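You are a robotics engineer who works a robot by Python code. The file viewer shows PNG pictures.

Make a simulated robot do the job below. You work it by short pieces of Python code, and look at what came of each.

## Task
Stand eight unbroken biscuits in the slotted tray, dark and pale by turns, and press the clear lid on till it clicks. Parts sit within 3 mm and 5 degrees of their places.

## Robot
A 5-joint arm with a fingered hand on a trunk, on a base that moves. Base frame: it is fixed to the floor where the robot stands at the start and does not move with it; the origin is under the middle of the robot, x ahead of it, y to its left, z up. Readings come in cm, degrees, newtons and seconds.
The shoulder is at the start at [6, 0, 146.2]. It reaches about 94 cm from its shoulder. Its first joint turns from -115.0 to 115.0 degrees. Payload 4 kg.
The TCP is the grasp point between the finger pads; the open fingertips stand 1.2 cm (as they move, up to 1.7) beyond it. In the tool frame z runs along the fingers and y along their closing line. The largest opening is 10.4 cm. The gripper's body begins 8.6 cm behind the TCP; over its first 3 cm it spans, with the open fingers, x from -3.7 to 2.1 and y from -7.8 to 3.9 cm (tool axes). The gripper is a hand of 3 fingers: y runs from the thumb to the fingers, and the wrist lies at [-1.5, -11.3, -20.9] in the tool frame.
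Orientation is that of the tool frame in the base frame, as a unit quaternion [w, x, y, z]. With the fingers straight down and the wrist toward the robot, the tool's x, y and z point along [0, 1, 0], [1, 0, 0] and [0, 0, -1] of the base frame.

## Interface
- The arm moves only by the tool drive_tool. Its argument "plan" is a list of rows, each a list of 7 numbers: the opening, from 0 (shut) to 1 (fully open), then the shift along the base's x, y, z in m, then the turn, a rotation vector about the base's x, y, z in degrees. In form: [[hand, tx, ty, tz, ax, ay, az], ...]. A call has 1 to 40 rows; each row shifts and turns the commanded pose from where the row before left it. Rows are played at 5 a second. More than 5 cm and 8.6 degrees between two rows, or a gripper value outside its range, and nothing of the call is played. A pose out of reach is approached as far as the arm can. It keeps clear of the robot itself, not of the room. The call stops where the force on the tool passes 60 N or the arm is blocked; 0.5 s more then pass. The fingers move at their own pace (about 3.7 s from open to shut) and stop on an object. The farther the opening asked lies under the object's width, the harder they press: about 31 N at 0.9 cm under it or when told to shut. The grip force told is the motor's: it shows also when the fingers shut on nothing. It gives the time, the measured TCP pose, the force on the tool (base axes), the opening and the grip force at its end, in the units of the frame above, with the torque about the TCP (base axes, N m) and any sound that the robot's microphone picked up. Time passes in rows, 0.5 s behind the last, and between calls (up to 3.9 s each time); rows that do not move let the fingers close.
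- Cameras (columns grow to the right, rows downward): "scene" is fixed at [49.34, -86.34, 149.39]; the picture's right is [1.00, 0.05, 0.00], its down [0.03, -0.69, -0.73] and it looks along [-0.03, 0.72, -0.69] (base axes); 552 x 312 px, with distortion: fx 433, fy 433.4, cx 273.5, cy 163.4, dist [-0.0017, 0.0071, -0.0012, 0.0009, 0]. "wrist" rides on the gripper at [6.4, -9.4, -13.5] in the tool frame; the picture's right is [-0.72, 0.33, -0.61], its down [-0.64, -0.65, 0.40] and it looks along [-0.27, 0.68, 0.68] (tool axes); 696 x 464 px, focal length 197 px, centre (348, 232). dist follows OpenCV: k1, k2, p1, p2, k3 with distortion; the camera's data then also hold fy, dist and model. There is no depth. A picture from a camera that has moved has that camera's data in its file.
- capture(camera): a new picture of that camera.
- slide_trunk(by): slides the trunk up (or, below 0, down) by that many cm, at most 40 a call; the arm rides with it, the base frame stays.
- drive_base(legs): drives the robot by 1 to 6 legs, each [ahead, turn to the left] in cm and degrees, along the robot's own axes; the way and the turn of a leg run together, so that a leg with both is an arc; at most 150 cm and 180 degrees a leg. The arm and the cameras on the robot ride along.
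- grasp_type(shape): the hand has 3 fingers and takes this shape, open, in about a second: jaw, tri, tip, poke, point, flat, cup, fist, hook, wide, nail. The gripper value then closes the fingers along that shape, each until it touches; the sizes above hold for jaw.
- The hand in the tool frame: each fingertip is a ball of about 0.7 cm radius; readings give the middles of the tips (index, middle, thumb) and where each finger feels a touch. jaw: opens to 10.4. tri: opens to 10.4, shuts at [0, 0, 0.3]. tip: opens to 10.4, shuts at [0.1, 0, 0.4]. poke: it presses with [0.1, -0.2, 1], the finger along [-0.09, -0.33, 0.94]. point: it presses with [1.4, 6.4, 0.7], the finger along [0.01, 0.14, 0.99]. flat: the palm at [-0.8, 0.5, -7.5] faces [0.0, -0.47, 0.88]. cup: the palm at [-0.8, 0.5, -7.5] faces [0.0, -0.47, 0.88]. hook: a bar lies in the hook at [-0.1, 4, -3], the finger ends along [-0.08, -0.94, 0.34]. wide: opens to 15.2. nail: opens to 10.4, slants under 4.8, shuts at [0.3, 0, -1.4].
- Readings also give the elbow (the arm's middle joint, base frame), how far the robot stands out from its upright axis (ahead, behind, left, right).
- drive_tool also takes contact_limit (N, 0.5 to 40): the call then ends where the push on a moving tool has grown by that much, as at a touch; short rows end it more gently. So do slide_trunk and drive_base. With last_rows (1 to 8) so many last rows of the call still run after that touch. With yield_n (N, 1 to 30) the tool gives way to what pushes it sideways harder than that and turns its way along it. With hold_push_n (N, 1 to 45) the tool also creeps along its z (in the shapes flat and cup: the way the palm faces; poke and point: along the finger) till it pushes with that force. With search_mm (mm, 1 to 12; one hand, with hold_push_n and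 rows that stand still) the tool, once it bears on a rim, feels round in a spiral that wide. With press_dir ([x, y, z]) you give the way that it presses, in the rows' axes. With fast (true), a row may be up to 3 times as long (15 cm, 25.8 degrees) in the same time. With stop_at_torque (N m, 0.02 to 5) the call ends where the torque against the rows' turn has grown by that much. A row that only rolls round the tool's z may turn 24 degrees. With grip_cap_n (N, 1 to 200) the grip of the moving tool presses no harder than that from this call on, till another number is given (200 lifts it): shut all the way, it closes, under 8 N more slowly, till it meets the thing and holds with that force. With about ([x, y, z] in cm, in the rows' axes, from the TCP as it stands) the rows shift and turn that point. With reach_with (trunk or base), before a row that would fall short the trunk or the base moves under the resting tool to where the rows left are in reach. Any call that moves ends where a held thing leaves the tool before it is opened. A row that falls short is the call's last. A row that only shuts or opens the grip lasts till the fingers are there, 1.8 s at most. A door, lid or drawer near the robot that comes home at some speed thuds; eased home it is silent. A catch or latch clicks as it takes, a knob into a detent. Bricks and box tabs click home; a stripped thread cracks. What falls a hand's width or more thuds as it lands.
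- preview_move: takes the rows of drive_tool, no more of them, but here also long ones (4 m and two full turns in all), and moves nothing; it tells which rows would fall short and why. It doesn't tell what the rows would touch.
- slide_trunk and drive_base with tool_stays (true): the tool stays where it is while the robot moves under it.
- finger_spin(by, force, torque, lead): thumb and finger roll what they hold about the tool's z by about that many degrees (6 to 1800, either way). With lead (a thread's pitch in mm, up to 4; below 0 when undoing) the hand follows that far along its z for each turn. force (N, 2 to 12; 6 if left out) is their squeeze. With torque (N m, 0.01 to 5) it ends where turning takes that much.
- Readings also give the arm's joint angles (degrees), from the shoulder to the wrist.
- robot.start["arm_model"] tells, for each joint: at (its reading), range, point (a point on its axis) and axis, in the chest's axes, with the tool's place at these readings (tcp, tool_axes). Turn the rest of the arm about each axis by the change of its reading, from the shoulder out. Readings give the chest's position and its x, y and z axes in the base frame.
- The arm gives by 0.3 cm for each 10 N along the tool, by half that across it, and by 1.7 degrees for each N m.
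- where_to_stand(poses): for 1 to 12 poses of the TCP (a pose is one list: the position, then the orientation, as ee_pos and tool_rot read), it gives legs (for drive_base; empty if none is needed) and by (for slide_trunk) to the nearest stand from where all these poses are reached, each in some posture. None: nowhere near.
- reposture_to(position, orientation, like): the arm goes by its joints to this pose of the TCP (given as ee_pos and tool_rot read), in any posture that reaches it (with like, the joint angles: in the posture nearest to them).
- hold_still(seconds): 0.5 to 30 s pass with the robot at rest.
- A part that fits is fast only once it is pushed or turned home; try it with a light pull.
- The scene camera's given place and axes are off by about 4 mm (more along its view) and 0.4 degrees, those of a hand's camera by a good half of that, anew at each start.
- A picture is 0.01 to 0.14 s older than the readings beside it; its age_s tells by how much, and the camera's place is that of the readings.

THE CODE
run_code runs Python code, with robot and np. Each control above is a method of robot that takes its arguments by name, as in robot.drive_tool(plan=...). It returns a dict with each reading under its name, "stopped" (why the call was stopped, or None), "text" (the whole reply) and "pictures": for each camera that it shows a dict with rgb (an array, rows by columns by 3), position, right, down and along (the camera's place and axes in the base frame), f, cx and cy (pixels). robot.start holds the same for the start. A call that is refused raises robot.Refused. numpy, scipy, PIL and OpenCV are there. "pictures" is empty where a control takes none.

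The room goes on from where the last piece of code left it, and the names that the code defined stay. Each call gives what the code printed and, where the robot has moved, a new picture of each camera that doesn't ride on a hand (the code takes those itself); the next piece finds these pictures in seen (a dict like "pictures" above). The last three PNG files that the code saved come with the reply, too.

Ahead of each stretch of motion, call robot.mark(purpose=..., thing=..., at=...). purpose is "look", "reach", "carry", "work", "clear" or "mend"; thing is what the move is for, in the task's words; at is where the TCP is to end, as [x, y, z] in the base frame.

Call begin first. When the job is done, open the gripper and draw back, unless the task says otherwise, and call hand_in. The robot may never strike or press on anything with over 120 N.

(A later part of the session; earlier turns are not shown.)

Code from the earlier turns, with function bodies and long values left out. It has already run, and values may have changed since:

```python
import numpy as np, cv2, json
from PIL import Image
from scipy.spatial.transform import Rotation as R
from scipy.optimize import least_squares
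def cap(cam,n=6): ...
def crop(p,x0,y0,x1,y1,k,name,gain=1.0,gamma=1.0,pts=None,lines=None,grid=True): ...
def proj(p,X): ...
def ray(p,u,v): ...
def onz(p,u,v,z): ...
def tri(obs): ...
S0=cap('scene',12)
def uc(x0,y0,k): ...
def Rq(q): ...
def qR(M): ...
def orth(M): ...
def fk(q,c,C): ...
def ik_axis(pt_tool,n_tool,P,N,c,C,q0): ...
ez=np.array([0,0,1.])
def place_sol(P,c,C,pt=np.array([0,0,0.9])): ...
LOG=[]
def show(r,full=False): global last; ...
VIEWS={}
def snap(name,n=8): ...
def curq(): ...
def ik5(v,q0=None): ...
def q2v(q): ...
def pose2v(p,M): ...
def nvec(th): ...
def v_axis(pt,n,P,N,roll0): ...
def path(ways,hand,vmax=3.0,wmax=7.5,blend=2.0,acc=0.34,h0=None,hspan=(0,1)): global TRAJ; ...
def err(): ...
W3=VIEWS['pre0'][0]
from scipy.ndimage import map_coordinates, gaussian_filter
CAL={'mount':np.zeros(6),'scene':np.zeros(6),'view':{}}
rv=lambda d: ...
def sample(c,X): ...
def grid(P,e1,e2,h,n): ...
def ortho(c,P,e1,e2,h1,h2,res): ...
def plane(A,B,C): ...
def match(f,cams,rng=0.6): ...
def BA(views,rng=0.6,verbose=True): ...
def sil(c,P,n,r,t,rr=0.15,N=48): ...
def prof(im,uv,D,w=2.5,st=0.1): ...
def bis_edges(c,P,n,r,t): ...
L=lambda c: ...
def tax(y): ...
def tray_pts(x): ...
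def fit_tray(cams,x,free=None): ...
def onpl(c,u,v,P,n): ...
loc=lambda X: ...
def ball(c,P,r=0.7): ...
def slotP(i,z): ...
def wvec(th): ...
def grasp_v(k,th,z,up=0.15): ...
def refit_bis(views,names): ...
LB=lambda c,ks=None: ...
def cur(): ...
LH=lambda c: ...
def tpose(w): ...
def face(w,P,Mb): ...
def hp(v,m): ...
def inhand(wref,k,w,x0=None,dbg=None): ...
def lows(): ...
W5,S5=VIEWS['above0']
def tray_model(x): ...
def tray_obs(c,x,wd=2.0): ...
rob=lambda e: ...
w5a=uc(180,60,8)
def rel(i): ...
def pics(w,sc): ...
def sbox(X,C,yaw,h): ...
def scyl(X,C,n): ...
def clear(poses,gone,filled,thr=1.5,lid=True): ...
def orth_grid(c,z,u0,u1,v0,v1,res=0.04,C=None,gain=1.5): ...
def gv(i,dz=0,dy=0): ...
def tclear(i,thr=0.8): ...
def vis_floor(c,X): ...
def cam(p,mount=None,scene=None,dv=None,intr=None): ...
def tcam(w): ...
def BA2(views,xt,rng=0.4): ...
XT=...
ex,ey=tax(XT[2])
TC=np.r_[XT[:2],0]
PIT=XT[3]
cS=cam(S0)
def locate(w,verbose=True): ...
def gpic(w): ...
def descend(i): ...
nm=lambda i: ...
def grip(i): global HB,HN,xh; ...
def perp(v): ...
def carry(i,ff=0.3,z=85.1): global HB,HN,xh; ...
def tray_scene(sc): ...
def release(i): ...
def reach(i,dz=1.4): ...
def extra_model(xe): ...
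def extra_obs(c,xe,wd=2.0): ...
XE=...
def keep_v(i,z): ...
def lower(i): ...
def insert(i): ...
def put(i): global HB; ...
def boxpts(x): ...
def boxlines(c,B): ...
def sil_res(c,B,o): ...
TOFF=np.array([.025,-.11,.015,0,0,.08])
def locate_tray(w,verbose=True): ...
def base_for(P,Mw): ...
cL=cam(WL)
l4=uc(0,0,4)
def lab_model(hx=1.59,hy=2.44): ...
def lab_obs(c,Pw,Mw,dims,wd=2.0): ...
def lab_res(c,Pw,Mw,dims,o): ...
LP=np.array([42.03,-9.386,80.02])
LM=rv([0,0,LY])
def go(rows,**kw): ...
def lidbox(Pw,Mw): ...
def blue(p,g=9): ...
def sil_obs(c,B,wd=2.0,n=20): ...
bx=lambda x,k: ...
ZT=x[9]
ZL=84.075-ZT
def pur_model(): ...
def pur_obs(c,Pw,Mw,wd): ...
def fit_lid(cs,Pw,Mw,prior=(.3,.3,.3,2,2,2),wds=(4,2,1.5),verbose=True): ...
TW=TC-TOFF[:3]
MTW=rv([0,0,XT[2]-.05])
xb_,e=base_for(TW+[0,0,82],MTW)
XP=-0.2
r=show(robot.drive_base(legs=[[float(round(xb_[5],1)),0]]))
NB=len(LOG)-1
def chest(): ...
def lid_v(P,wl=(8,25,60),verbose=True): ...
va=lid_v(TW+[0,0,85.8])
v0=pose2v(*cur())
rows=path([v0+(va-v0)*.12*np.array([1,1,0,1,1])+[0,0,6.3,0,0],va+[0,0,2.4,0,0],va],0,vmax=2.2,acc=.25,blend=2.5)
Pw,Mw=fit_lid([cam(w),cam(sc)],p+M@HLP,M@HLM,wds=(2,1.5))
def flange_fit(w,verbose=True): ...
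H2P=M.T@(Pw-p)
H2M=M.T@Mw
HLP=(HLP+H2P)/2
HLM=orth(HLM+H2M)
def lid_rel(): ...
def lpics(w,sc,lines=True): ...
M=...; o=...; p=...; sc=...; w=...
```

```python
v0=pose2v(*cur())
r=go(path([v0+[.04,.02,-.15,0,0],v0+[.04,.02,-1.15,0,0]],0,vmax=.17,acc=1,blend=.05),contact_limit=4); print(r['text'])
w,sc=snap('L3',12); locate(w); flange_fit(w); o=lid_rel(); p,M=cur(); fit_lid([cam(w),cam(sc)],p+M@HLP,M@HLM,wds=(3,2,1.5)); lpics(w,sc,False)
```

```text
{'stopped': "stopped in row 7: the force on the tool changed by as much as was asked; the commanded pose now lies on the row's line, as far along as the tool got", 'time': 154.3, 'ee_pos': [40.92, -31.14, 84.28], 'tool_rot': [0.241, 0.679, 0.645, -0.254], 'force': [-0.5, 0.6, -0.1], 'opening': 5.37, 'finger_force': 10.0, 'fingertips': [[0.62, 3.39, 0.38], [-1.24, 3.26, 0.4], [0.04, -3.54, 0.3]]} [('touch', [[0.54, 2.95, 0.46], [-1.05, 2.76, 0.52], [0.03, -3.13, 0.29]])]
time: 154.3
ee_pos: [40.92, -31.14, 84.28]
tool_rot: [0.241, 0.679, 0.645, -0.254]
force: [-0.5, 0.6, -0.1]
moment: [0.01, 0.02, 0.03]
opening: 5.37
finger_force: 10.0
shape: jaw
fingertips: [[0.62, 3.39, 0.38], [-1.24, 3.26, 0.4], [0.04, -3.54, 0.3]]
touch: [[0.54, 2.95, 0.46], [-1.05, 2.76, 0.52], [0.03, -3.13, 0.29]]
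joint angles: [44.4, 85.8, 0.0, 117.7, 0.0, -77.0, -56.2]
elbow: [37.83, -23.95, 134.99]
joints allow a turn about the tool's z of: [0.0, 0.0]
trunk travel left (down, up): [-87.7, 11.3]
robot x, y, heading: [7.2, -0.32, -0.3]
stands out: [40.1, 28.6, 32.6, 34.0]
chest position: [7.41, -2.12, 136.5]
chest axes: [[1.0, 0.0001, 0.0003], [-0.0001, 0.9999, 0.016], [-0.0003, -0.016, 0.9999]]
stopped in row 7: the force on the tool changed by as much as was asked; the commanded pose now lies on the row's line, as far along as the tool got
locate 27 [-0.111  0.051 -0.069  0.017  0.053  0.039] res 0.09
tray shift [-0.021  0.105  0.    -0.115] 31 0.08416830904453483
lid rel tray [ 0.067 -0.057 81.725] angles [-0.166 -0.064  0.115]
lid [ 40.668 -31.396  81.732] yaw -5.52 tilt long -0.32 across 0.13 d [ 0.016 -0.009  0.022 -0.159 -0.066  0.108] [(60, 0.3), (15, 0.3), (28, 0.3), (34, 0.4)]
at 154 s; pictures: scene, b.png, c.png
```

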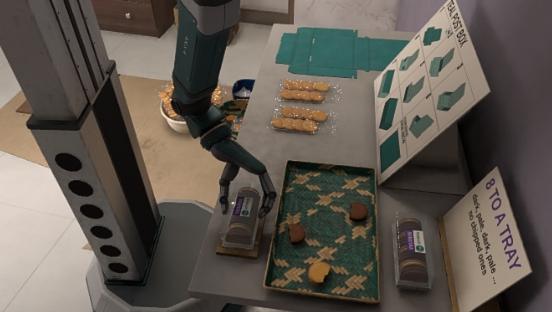

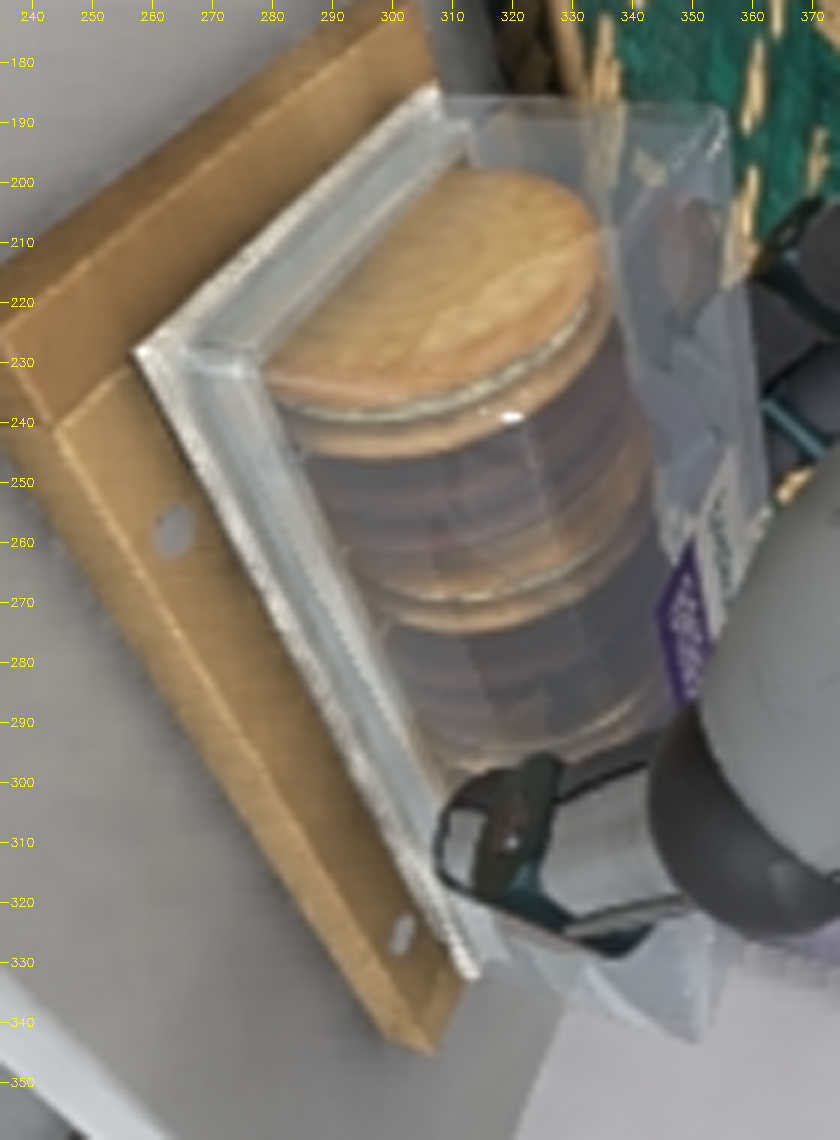

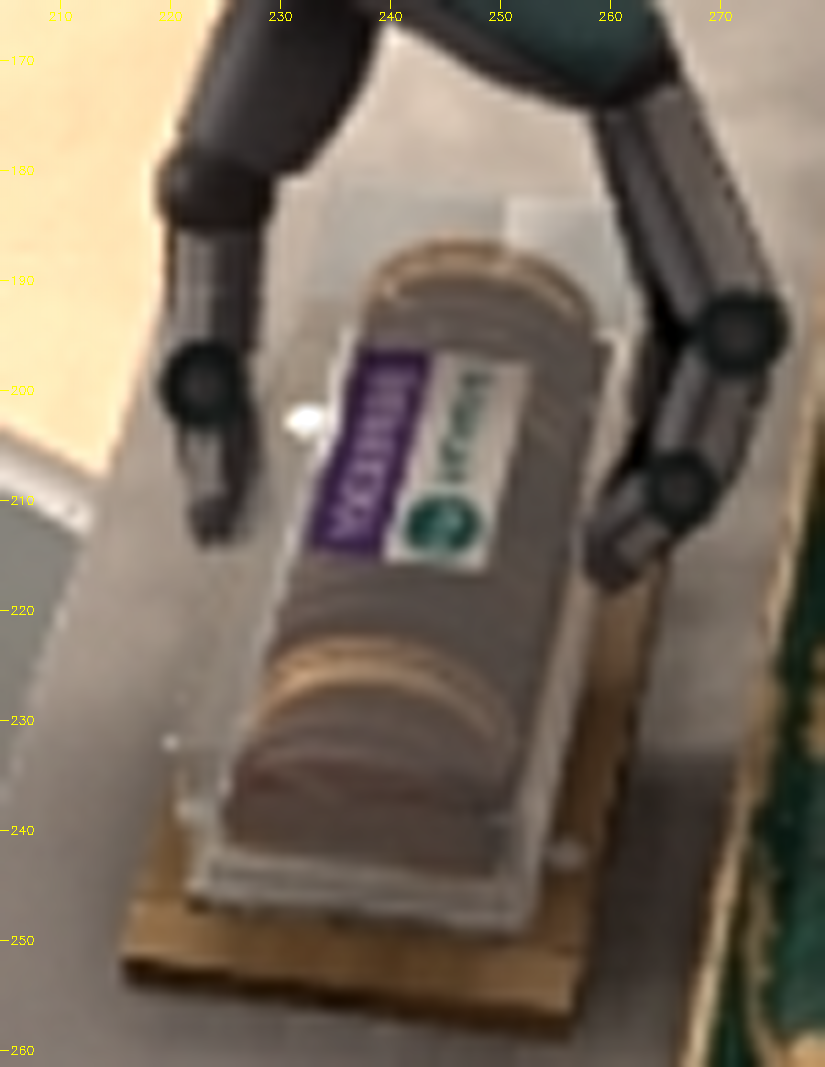

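```python
p,M=cur()
robot.mark(purpose='work',thing='clear lid',at=[float(x) for x in p-[0,0,.15]])
r=go([[0,0,0,-0.001,0,0,0]]*6+[[0,0,0,0,0,0,0]]*2,contact_limit=20,grip_cap_n=14); print(r['text'])
w,sc=snap('L4',12); locate(w); flange_fit(w); o=lid_rel(); p,M=cur(); fit_lid([cam(w),cam(sc)],p+M@HLP,M@HLM,wds=(3,2,1.5)); lpics(w,sc,False)
```

```text
{'stopped': None, 'time': 156.0, 'ee_pos': [40.86, -31.16, 84.02], 'tool_rot': [0.245, 0.679, 0.644, -0.253], 'force': [0.8, 1.0, 12.6], 'opening': 5.3, 'finger_force': 14.0, 'fingertips': [[0.43, 3.34, 0.45], [-1.09, 3.26, 0.38], [-0.13, -3.58, 0.31]]} [('mean force', [0.15, 1.13, 12.71]), ('touch', [[0.5, 2.99, 0.36], [-1.15, 2.84, 0.25], [-0.1, -3.14, 0.33]])]
time: 156.0
ee_pos: [40.86, -31.16, 84.02]
tool_rot: [0.245, 0.679, 0.644, -0.253]
force: [0.8, 1.0, 12.6]
mean force: [0.15, 1.13, 12.71]
moment: [0.0, -0.02, -0.01]
opening: 5.3
finger_force: 14.0
shape: jaw
fingertips: [[0.43, 3.34, 0.45], [-1.09, 3.26, 0.38], [-0.13, -3.58, 0.31]]
touch: [[0.5, 2.99, 0.36], [-1.15, 2.84, 0.25], [-0.1, -3.14, 0.33]]
joint angles: [44.4, 86.4, 0.0, 117.2, 0.0, -77.4, -56.1]
elbow: [37.8, -23.74, 134.92]
joints allow a turn about the tool's z of: [0.0, 0.0]
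trunk travel left (down, up): [-87.7, 11.3]
robot x, y, heading: [7.2, -0.32, -0.3]
stands out: [40.1, 28.6, 32.6, 33.9]
chest position: [7.22, -2.13, 136.58]
chest axes: [[1.0, 0.0002, 0.0008], [-0.0002, 0.9999, 0.0155], [-0.0008, -0.0155, 0.9999]]
locate 27 [-0.056  0.077 -0.016  0.054  0.086 -0.05 ] res 0.10
tray shift [-0.022  0.107  0.    -0.065] 30 0.10234196090471916
lid rel tray [ 0.079 -0.06  81.518] angles [-0.357 -0.454  0.092]
lid [ 40.683 -31.394  81.696] yaw -5.20 tilt long -0.31 across 0.46 d [ 0.02  -0.002  0.193  0.053 -0.014  0.452] [(56, 0.4), (15, 0.4), (27, 0.5), (34, 0.8)]
at 156 s; pictures: scene, b.png, c.png
```

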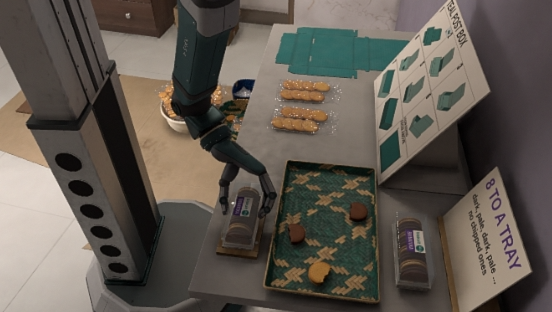

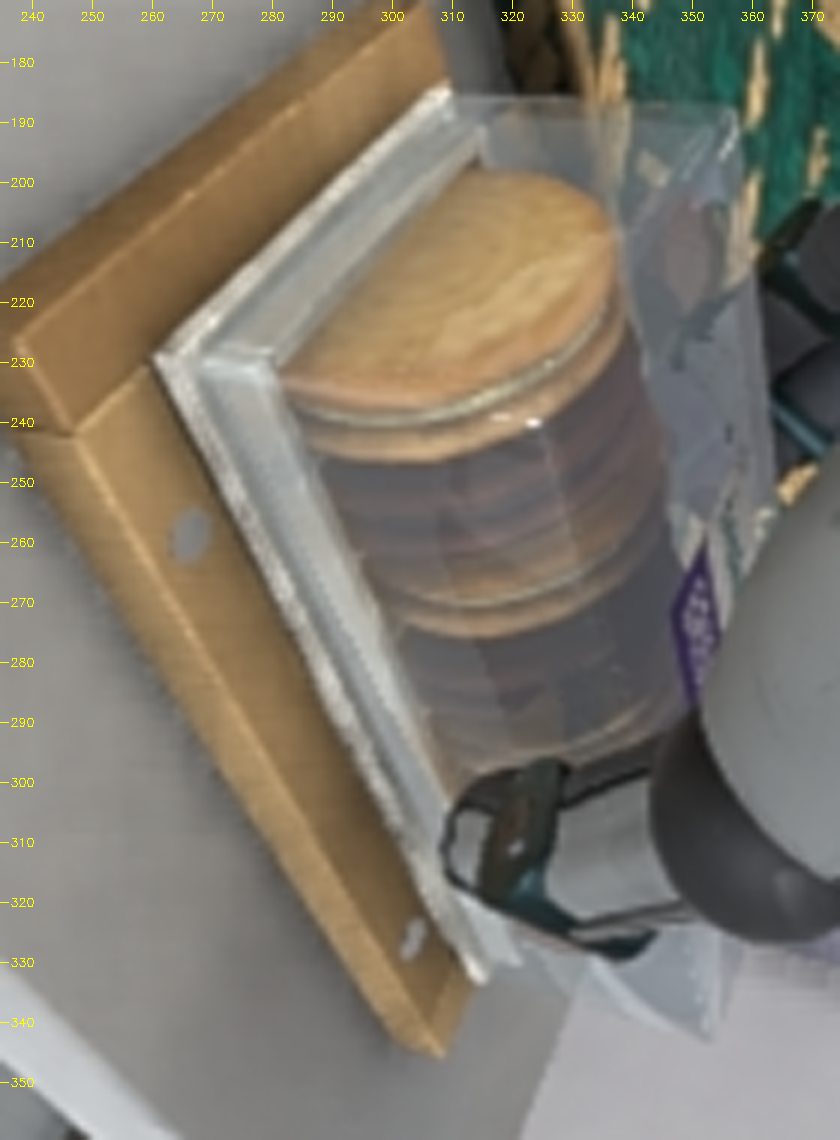

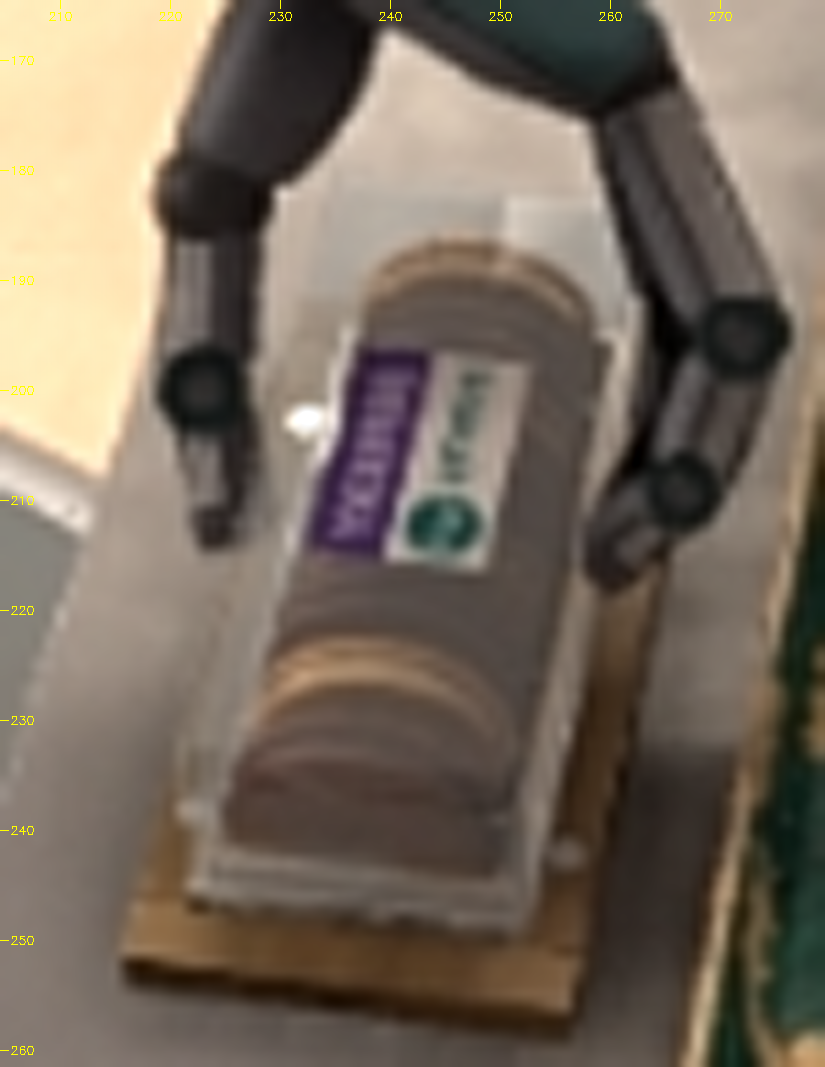

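```python
u5=uc(60,90,5); u4=uc(0,90,4); u11=uc(380,200,11); c7=cam(VIEWS['low7'][0]); c4=cam(VIEWS['low4'][0])
A=tri([(c7,*u5(893,694)),(c4,*u4(577,787)),(cS,*u11(276,321))]); B=tri([(c7,*u5(1066,551)),(c4,*u4(843,582)),(cS,*u11(301,568))]); print(A,B)
d=A[0]-B[0]; yw=np.degrees(np.arctan2(-d[0],d[1])); x=np.r_[(A[0]+B[0])/2+tax(yw)[0]*1.553-[0,0,ZL],yw]
CS_=[c7,c4,cS,cam(VIEWS['pre1'][0]),cam(W3),cam(VIEWS['low5'][0]),cam(VIEWS['low2'][0])]
for wd in(2,1.2):
    E=[(c,pur_obs(c,x[:3],rv([0,0,x[3]]),wd)) for c in CS_]
    r=least_squares(lambda x:np.concatenate([(proj(c,x[:3]+Q@rv([0,0,x[3]]).T)*D).sum(1)-O for c,(Q,D,O) in E if len(Q)]),x,loss='cauchy',f_scale=.3); x=r.x; print('sample lid',x,len(r.fun),np.median(abs(r.fun)))
c5=cam(W5)
for u in((598,547),(548,533),(655,583),(765,628)): print(loc(onpl(c5,*w5a(*u),TC-ex*2.95,ex)),loc(onpl(c5,*w5a(*u),TC-ex*2.68,ex)))
```

```text
(array([ 71.025, -35.53 ,  85.644]), [array([ 0.2, -0.3]), array([-0.8,  0.6]), array([0. , 0.1])]) (array([ 70.659, -40.393,  85.59 ]), [array([ 0.6, -0.4]), array([0.1, 0.7]), array([ 0.3, -0.2])])
sample lid [ 72.355 -38.099  81.611  -5.689] 185 0.1355575171540977
sample lid [ 72.351 -38.099  81.613  -5.614] 179 0.135237545212874
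[-2.95   6.781 81.619] [-2.68   6.646 81.391]
[-2.95   6.768 81.354] [-2.68   6.632 81.114]
[-2.95   6.704 81.904] [-2.68   6.565 81.688]
[-2.95   6.669 82.47 ] [-2.68   6.528 82.278]
at 156 s; pictures: none, as the robot has not moved
```

```python
r=go([[0,0,0,-0.001,0,0,0]]*5+[[0,0,0,0,0,0,0]]*2,contact_limit=18); print(r['text'])
w,sc=snap('L5',12); locate(w); flange_fit(w); o=lid_rel(); fit_lid([cam(w),cam(sc)],np.array([40.66,-31.38,81.68]),MTW,wds=(2,1.5)); lpics(w,sc,False)
```

```text
{'stopped': None, 'time': 157.6, 'ee_pos': [40.84, -31.17, 83.84], 'tool_rot': [0.245, 0.68, 0.643, -0.252], 'force': [-0.5, 1.4, 19.1], 'opening': 5.26, 'finger_force': 13.4, 'fingertips': [[0.43, 3.34, 0.45], [-1.1, 3.27, 0.3], [-0.34, -3.61, 0.2]]} [('mean force', [-0.33, 1.97, 18.39]), ('touch', [[0.45, 2.78, 0.42], [-1.09, 2.83, 0.29], [-0.32, -3.08, 0.18]])]
  >> heard: snap
time: 157.6
ee_pos: [40.84, -31.17, 83.84]
tool_rot: [0.245, 0.68, 0.643, -0.252]
force: [-0.5, 1.4, 19.1]
mean force: [-0.33, 1.97, 18.39]
moment: [-0.05, -0.16, -0.11]
opening: 5.26
finger_force: 13.4
shape: jaw
fingertips: [[0.43, 3.34, 0.45], [-1.1, 3.27, 0.3], [-0.34, -3.61, 0.2]]
touch: [[0.45, 2.78, 0.42], [-1.09, 2.83, 0.29], [-0.32, -3.08, 0.18]]
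joint angles: [44.4, 86.9, 0.0, 116.6, 0.0, -77.5, -55.9]
elbow: [37.73, -23.66, 134.65]
joints allow a turn about the tool's z of: [0.0, 0.0]
trunk travel left (down, up): [-87.7, 11.3]
robot x, y, heading: [7.2, -0.32, -0.3]
stands out: [40.2, 28.6, 32.6, 33.9]
chest position: [7.19, -2.08, 136.58]
chest axes: [[1.0, 0.0002, 0.0011], [-0.0002, 0.9999, 0.0151], [-0.0011, -0.0151, 0.9999]]
heard: snap
locate 27 [ 0.004  0.088 -0.11  -0.025  0.018 -0.005] res 0.06
tray shift [-0.001  0.106  0.     0.04 ] 29 0.053546202040978354
lid rel tray [ 0.127 -0.054 81.244] angles [-0.343 -0.656  0.013]
lid [ 40.731 -31.452  81.6  ] yaw -5.11 tilt long -0.35 across 0.80 d [ 0.071 -0.072 -0.08  -0.346 -0.802  0.641] [(51, 0.5), (13, 0.8), (27, 0.5), (34, 0.8)]
at 158 s; pictures: scene, b.png, c.png
```

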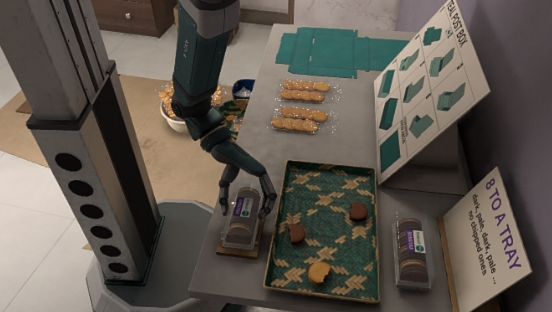

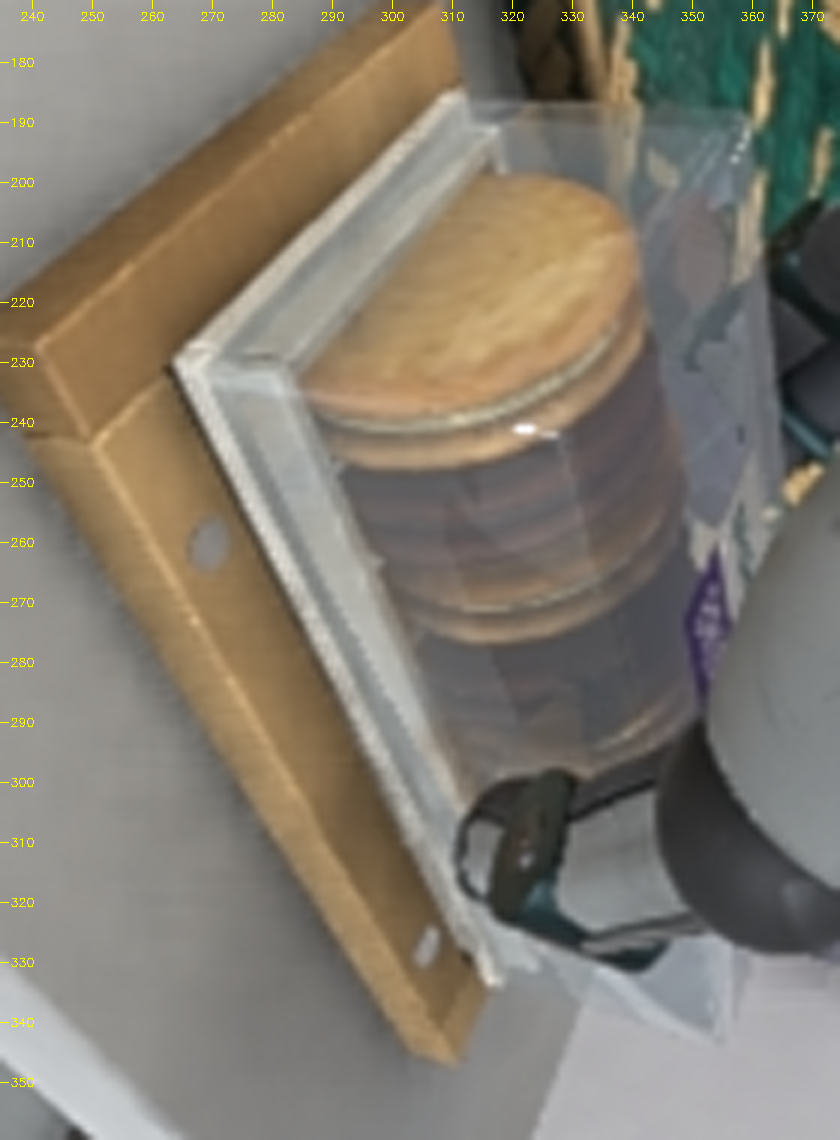

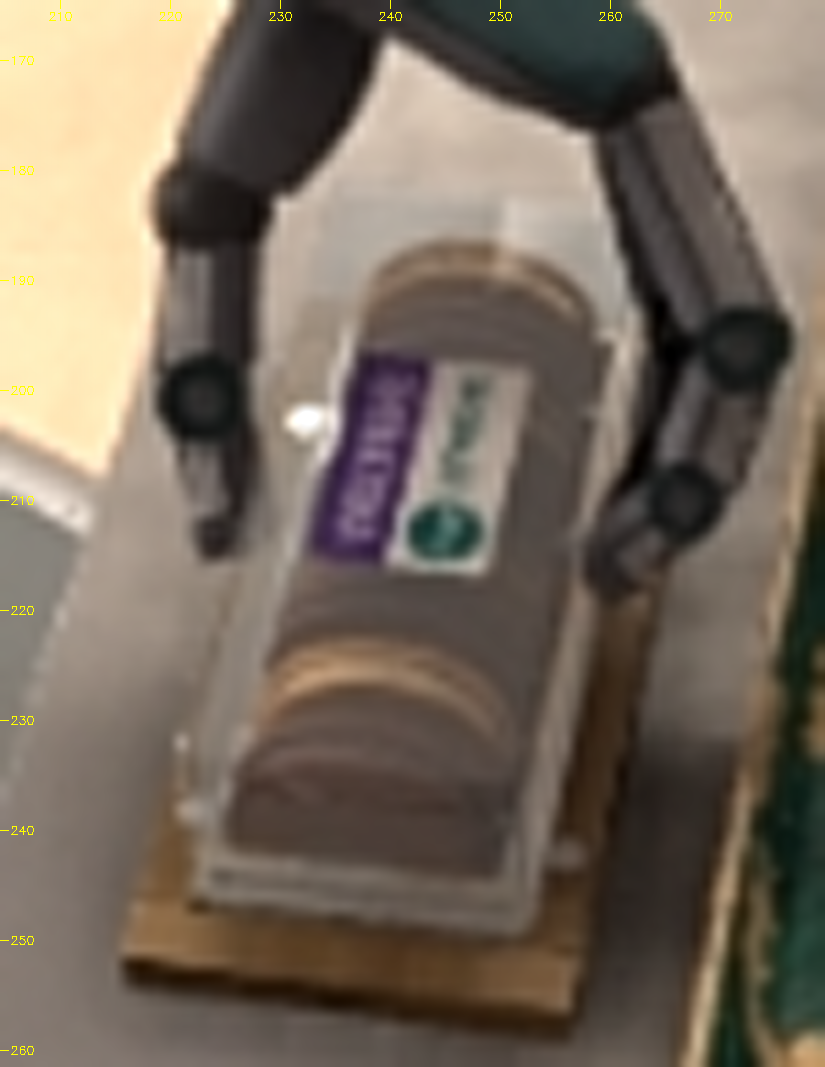

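```python
p,M=cur()
robot.mark(purpose='work',thing='clear lid',at=[float(x) for x in p+[0,0,.6]])
r=go([[0,0,0,0.003,0,0,0]]*3+[[0,0,0,0.002,0,0,0]]*2+[[0,0,0,0,0,0,0]]*2); print(r['text'])
w,sc=snap('L6',12); locate(w); lpics(w,sc,False)
fit_lid([cam(w),cam(sc)],np.array([40.66,-31.38,81.95]),MTW,wds=(4,2,1.5))
```

```text
{'stopped': None, 'time': 159.1, 'ee_pos': [40.83, -31.12, 84.36], 'tool_rot': [0.24, 0.679, 0.646, -0.253], 'force': [-0.1, 0.0, -1.8], 'opening': 5.26, 'finger_force': 14.2, 'fingertips': [[0.57, 3.34, 0.36], [-1.12, 3.29, 0.43], [-0.14, -3.65, 0.3]]} [('mean force', [-0.47, 0.04, -1.33]), ('touch', [[0.65, 2.78, 0.38], [-0.93, 2.8, 0.32], [-0.09, -3.09, 0.3]])]
time: 159.1
ee_pos: [40.83, -31.12, 84.36]
tool_rot: [0.24, 0.679, 0.646, -0.253]
force: [-0.1, 0.0, -1.8]
mean force: [-0.47, 0.04, -1.33]
moment: [-0.01, 0.0, -0.07]
opening: 5.26
finger_force: 14.2
shape: jaw
fingertips: [[0.57, 3.34, 0.36], [-1.12, 3.29, 0.43], [-0.14, -3.65, 0.3]]
touch: [[0.65, 2.78, 0.38], [-0.93, 2.8, 0.32], [-0.09, -3.09, 0.3]]
joint angles: [44.4, 85.5, 0.0, 118.0, 0.0, -76.9, -56.1]
elbow: [37.78, -23.79, 135.25]
joints allow a turn about the tool's z of: [0.0, 0.0]
trunk travel left (down, up): [-87.7, 11.3]
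robot x, y, heading: [7.2, -0.32, -0.3]
stands out: [40.2, 28.6, 32.6, 34.0]
chest position: [7.41, -2.15, 136.68]
chest axes: [[1.0, 0.0, 0.0002], [0.0, 0.9999, 0.0162], [-0.0002, -0.0162, 0.9999]]
locate 29 [-0.03  -0.001  0.014 -0.044 -0.004 -0.042] res 0.07
lid [ 40.659 -31.378  81.96 ] yaw -4.88 tilt long -1.28 across -0.14 d [-0.001  0.002  0.01  -1.278  0.134  0.864] [(60, 0.6), (16, 0.7), (29, 0.4), (34, 0.7)]
at 159 s; pictures: scene, b.png, c.png
```

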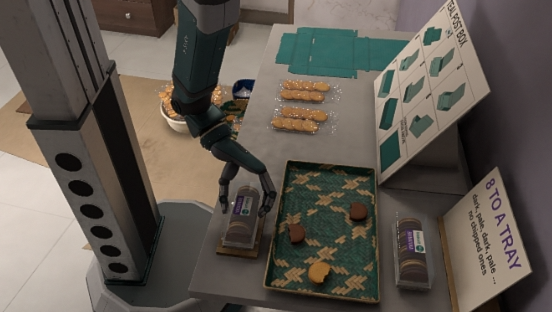

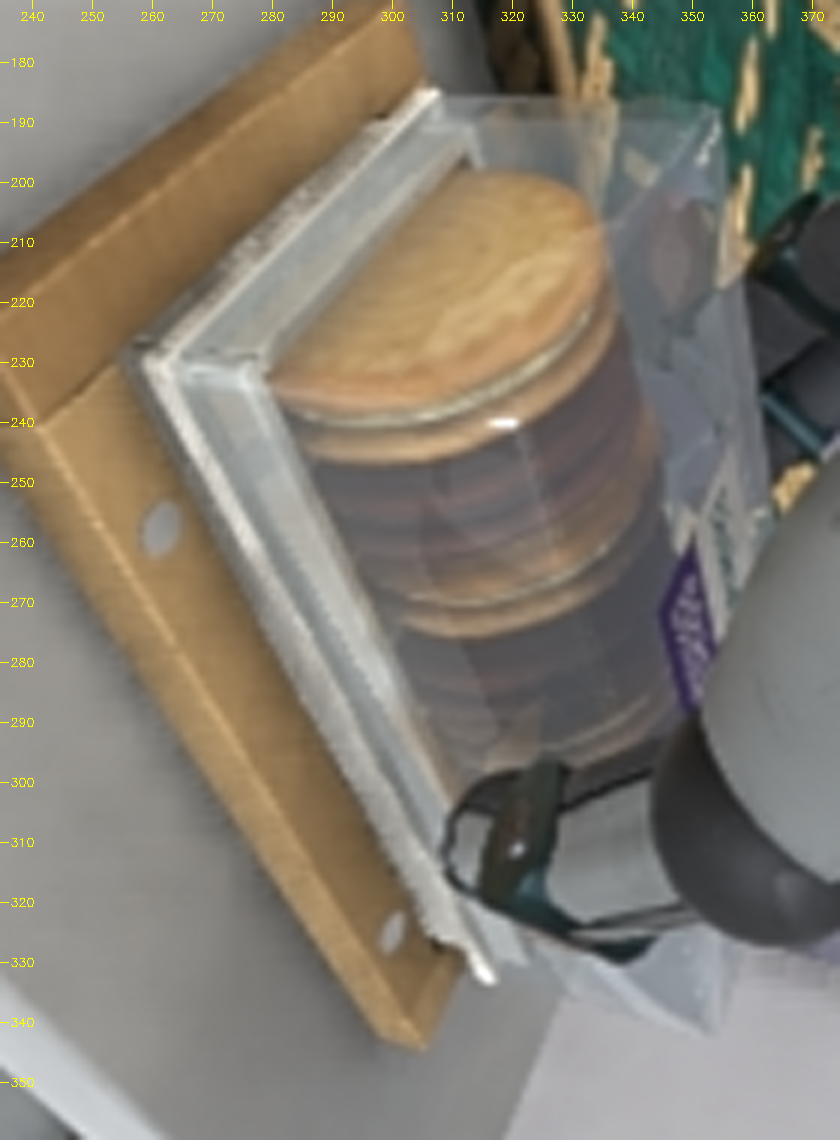

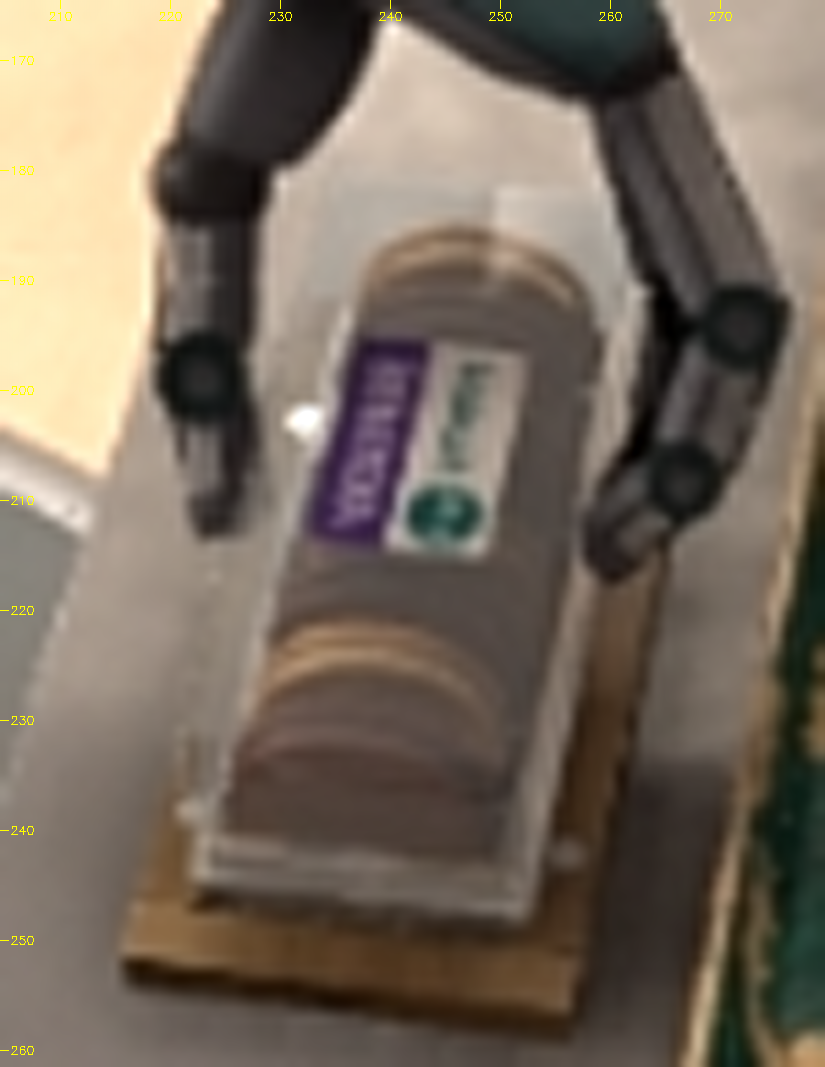

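```python
p,M=cur()
robot.mark(purpose='work',thing='clear lid',at=[float(x) for x in p-[0,0,.4]])
r=go([[0,0,0,-0.002,0,0,0]]*2+[[0,0,0,-0.0012,0,0,0]])
v0=pose2v(*cur()); v1=v0+[-3,4,13,0,0]
robot.mark(purpose='clear',thing='clear lid',at=[float(x) for x in v1[:3]])
r=go([[0.8,0,0,0,0,0,0]]+path([v0+[0,0,7,0,0],v1],0.8,vmax=2.5,acc=.25,blend=2.5)); err()
w,sc=snap('end',16); locate(w); flange_fit(w)
fit_lid([cam(w),cam(sc)],np.array([40.62,-31.35,81.61]),MTW,wds=(2,1.5))
crop(w,130,200,380,420,5,'a.png',gain=1.3)
crop(sc,205,165,280,262,10,'b.png',gain=1.7)
Image.fromarray(np.vstack([S0['avg'],sc['avg']]).astype(np.uint8)).resize((1104,1248),Image.LANCZOS).save('c.png')
print([(l['time'],l['heard']) for l in LOG if 'heard' in l])
```

```text
{'stopped': None, 'time': 160.3, 'ee_pos': [40.92, -31.21, 84.04], 'tool_rot': [0.241, 0.68, 0.644, -0.253], 'force': [-1.4, -1.3, 3.1], 'opening': 5.3, 'finger_force': 13.9, 'fingertips': [[0.57, 3.34, 0.36], [-1.12, 3.29, 0.43], [-0.27, -3.58, 0.32]]} [('touch', [[0.67, 2.84, 0.35], [-1.05, 2.77, 0.29], [-0.14, -3.11, 0.28]])]
{'stopped': None, 'time': 164.0, 'ee_pos': [37.82, -27.1, 96.87], 'tool_rot': [0.243, 0.672, 0.654, -0.249], 'force': [-0.4, 0.0, 0.1], 'opening': 8.34, 'finger_force': 0.0, 'fingertips': [[0.61, 4.88, 0.4], [-1.13, 4.86, 0.49], [-0.03, -5.0, 0.28]]} []
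  off [-0.1   0.11 -0.17] [0.172 0.109 0.014] trunk [-87.7, 11.3] tilt [-0.0003, -0.0161, 0.9999]
locate 54 [-0.019 -0.042 -0.062 -0.054  0.046 -0.055] res 0.06
tray shift [0.002 0.065 0.    0.529] 38 0.09931278694017266
lid [ 40.555 -31.335  81.582] yaw -3.96 tilt long -1.02 across -1.30 d [-0.065  0.015 -0.028 -1.039  1.287  1.778] [(39, 0.6), (31, 1.1), (50, 0.5), (27, 0.6)]
[(157.6, 'snap')]
at 164 s; pictures: scene, a.png, b.png, c.png
```

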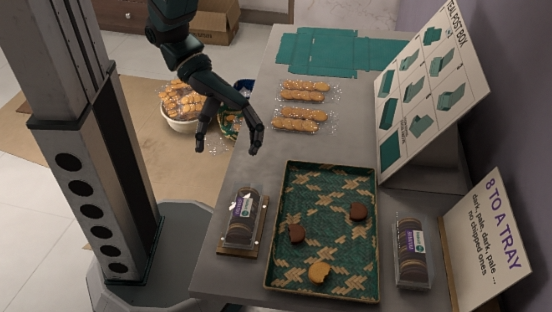

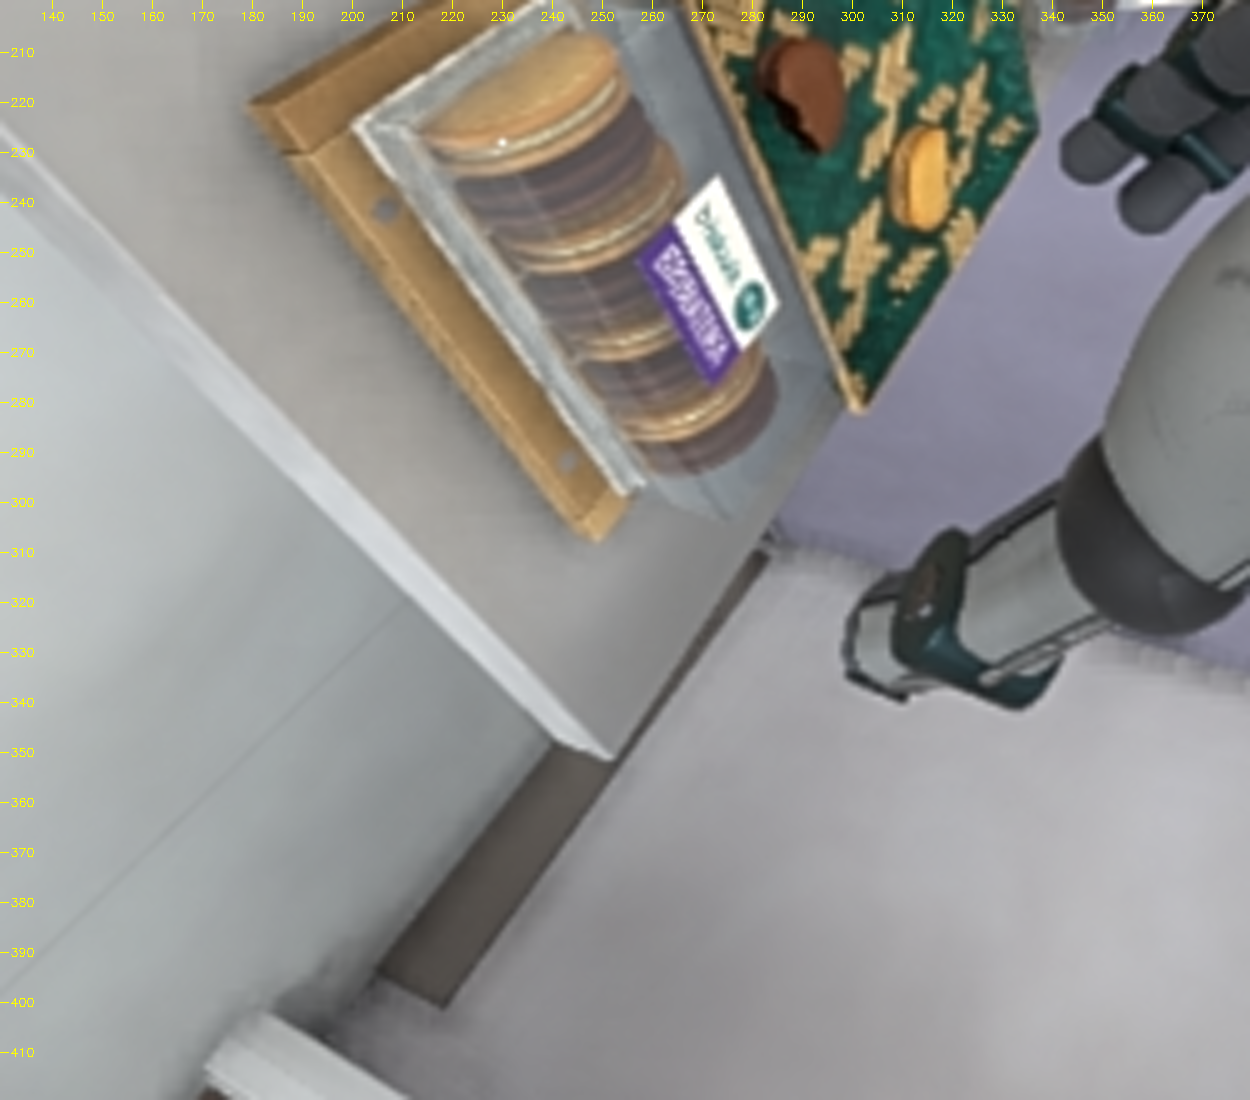

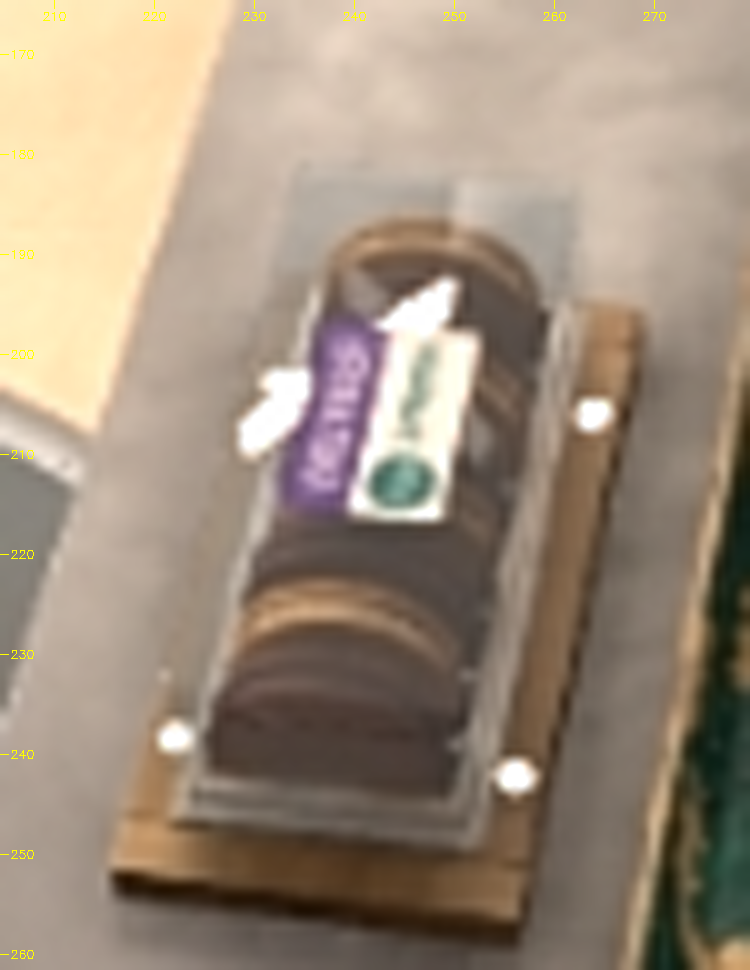

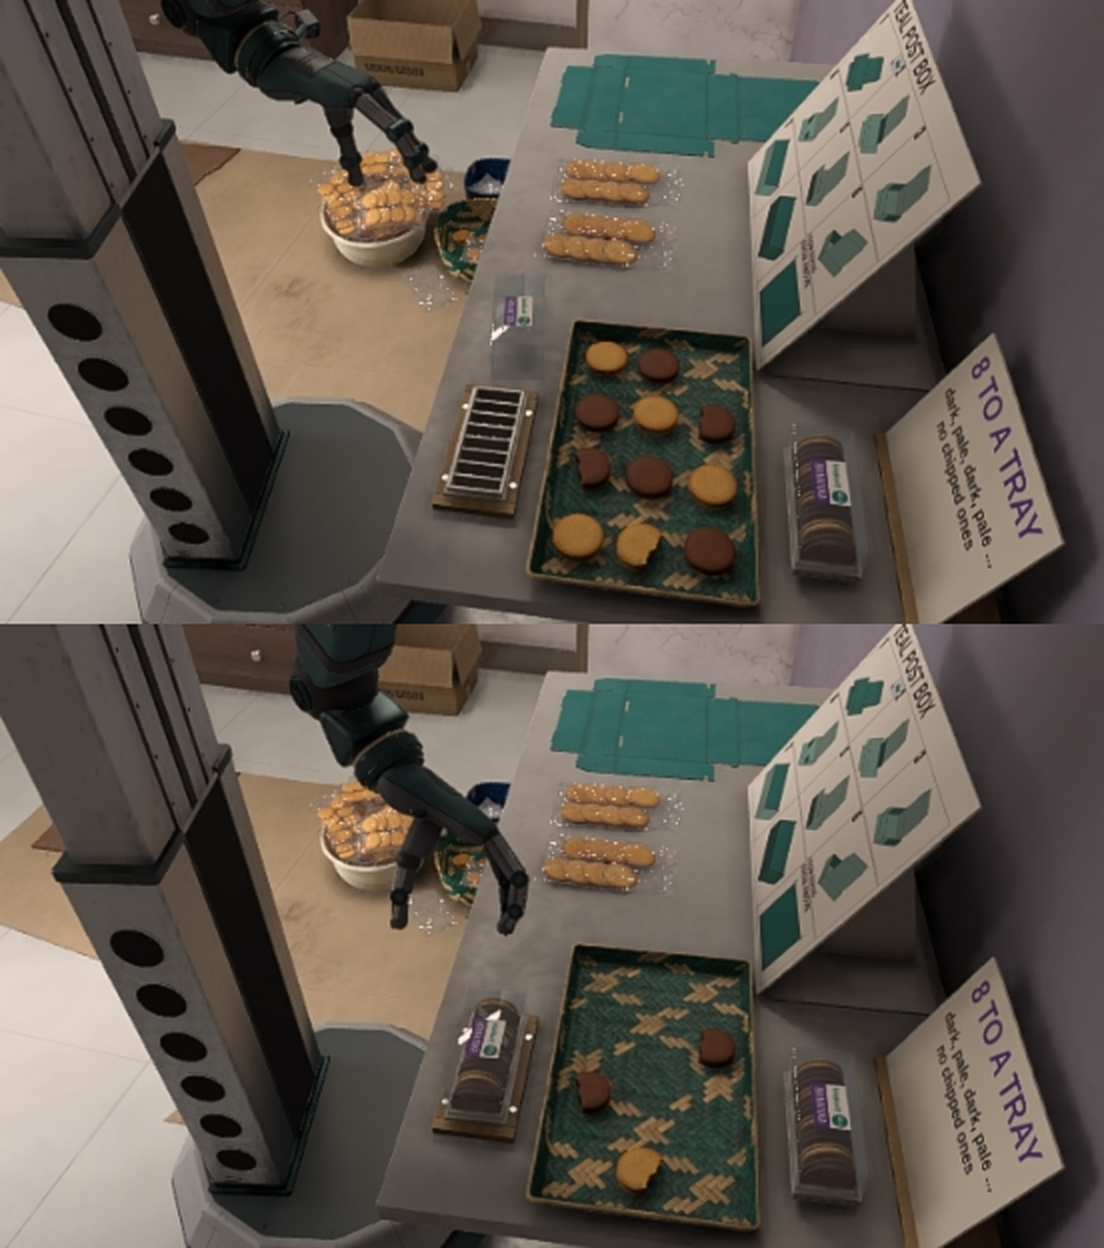

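```python
def rings(c,Mt):
    A=np.radians(np.linspace(60,190,30)); return [proj(c,TW+Mt@np.array([0,(i-3.5)*PIT,82.7])+2.15*(np.cos(A)[:,None]*Mt[:,0]+np.sin(A)[:,None]*ez)) for i in range(8)]
crop(w,195,195,300,310,9,'a.png',gain=1.5,lines=rings(cam(w),MTW@rv([0,0,.5])))
wa=VIEWS['L2'][0]; crop(wa,245,180,350,325,8,'b.png',gain=1.6,lines=rings(cam(wa),MTW))
```

```text
at 164 s; pictures: a.png, b.png
```

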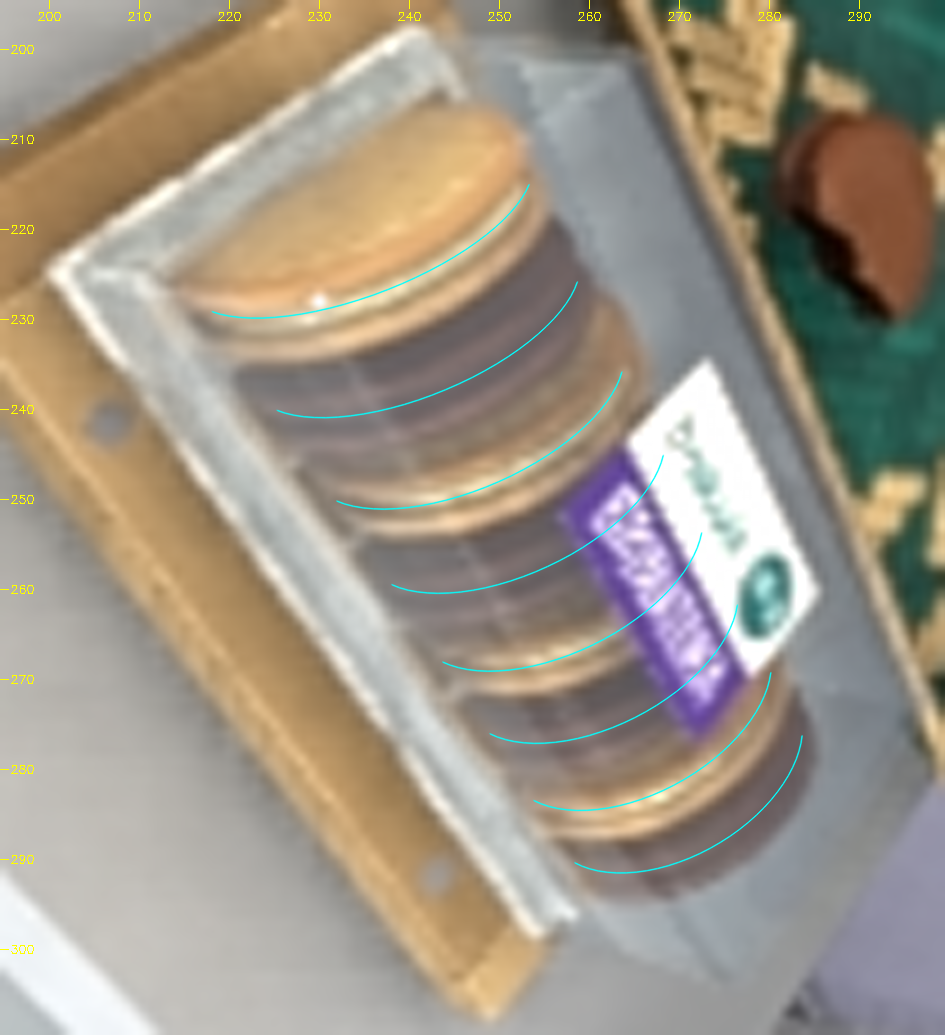

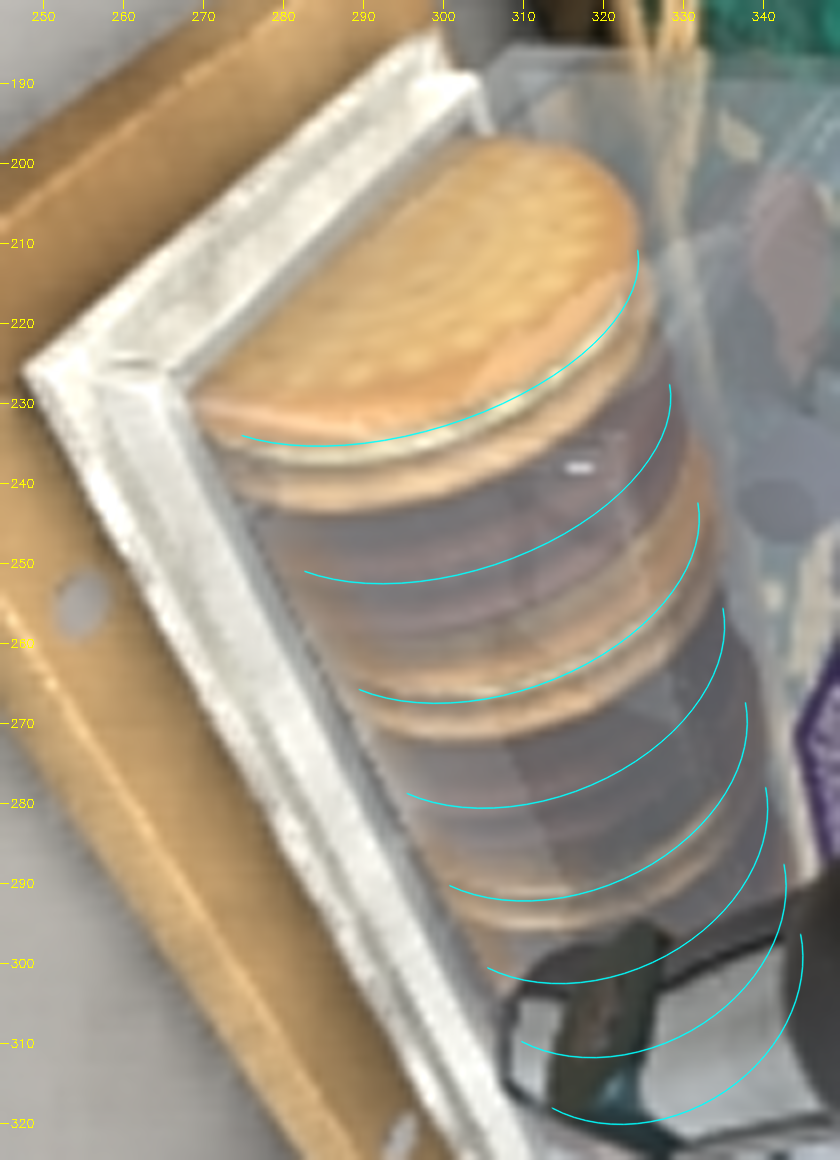

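Request:
hand_in()

```text
Handed in.
```

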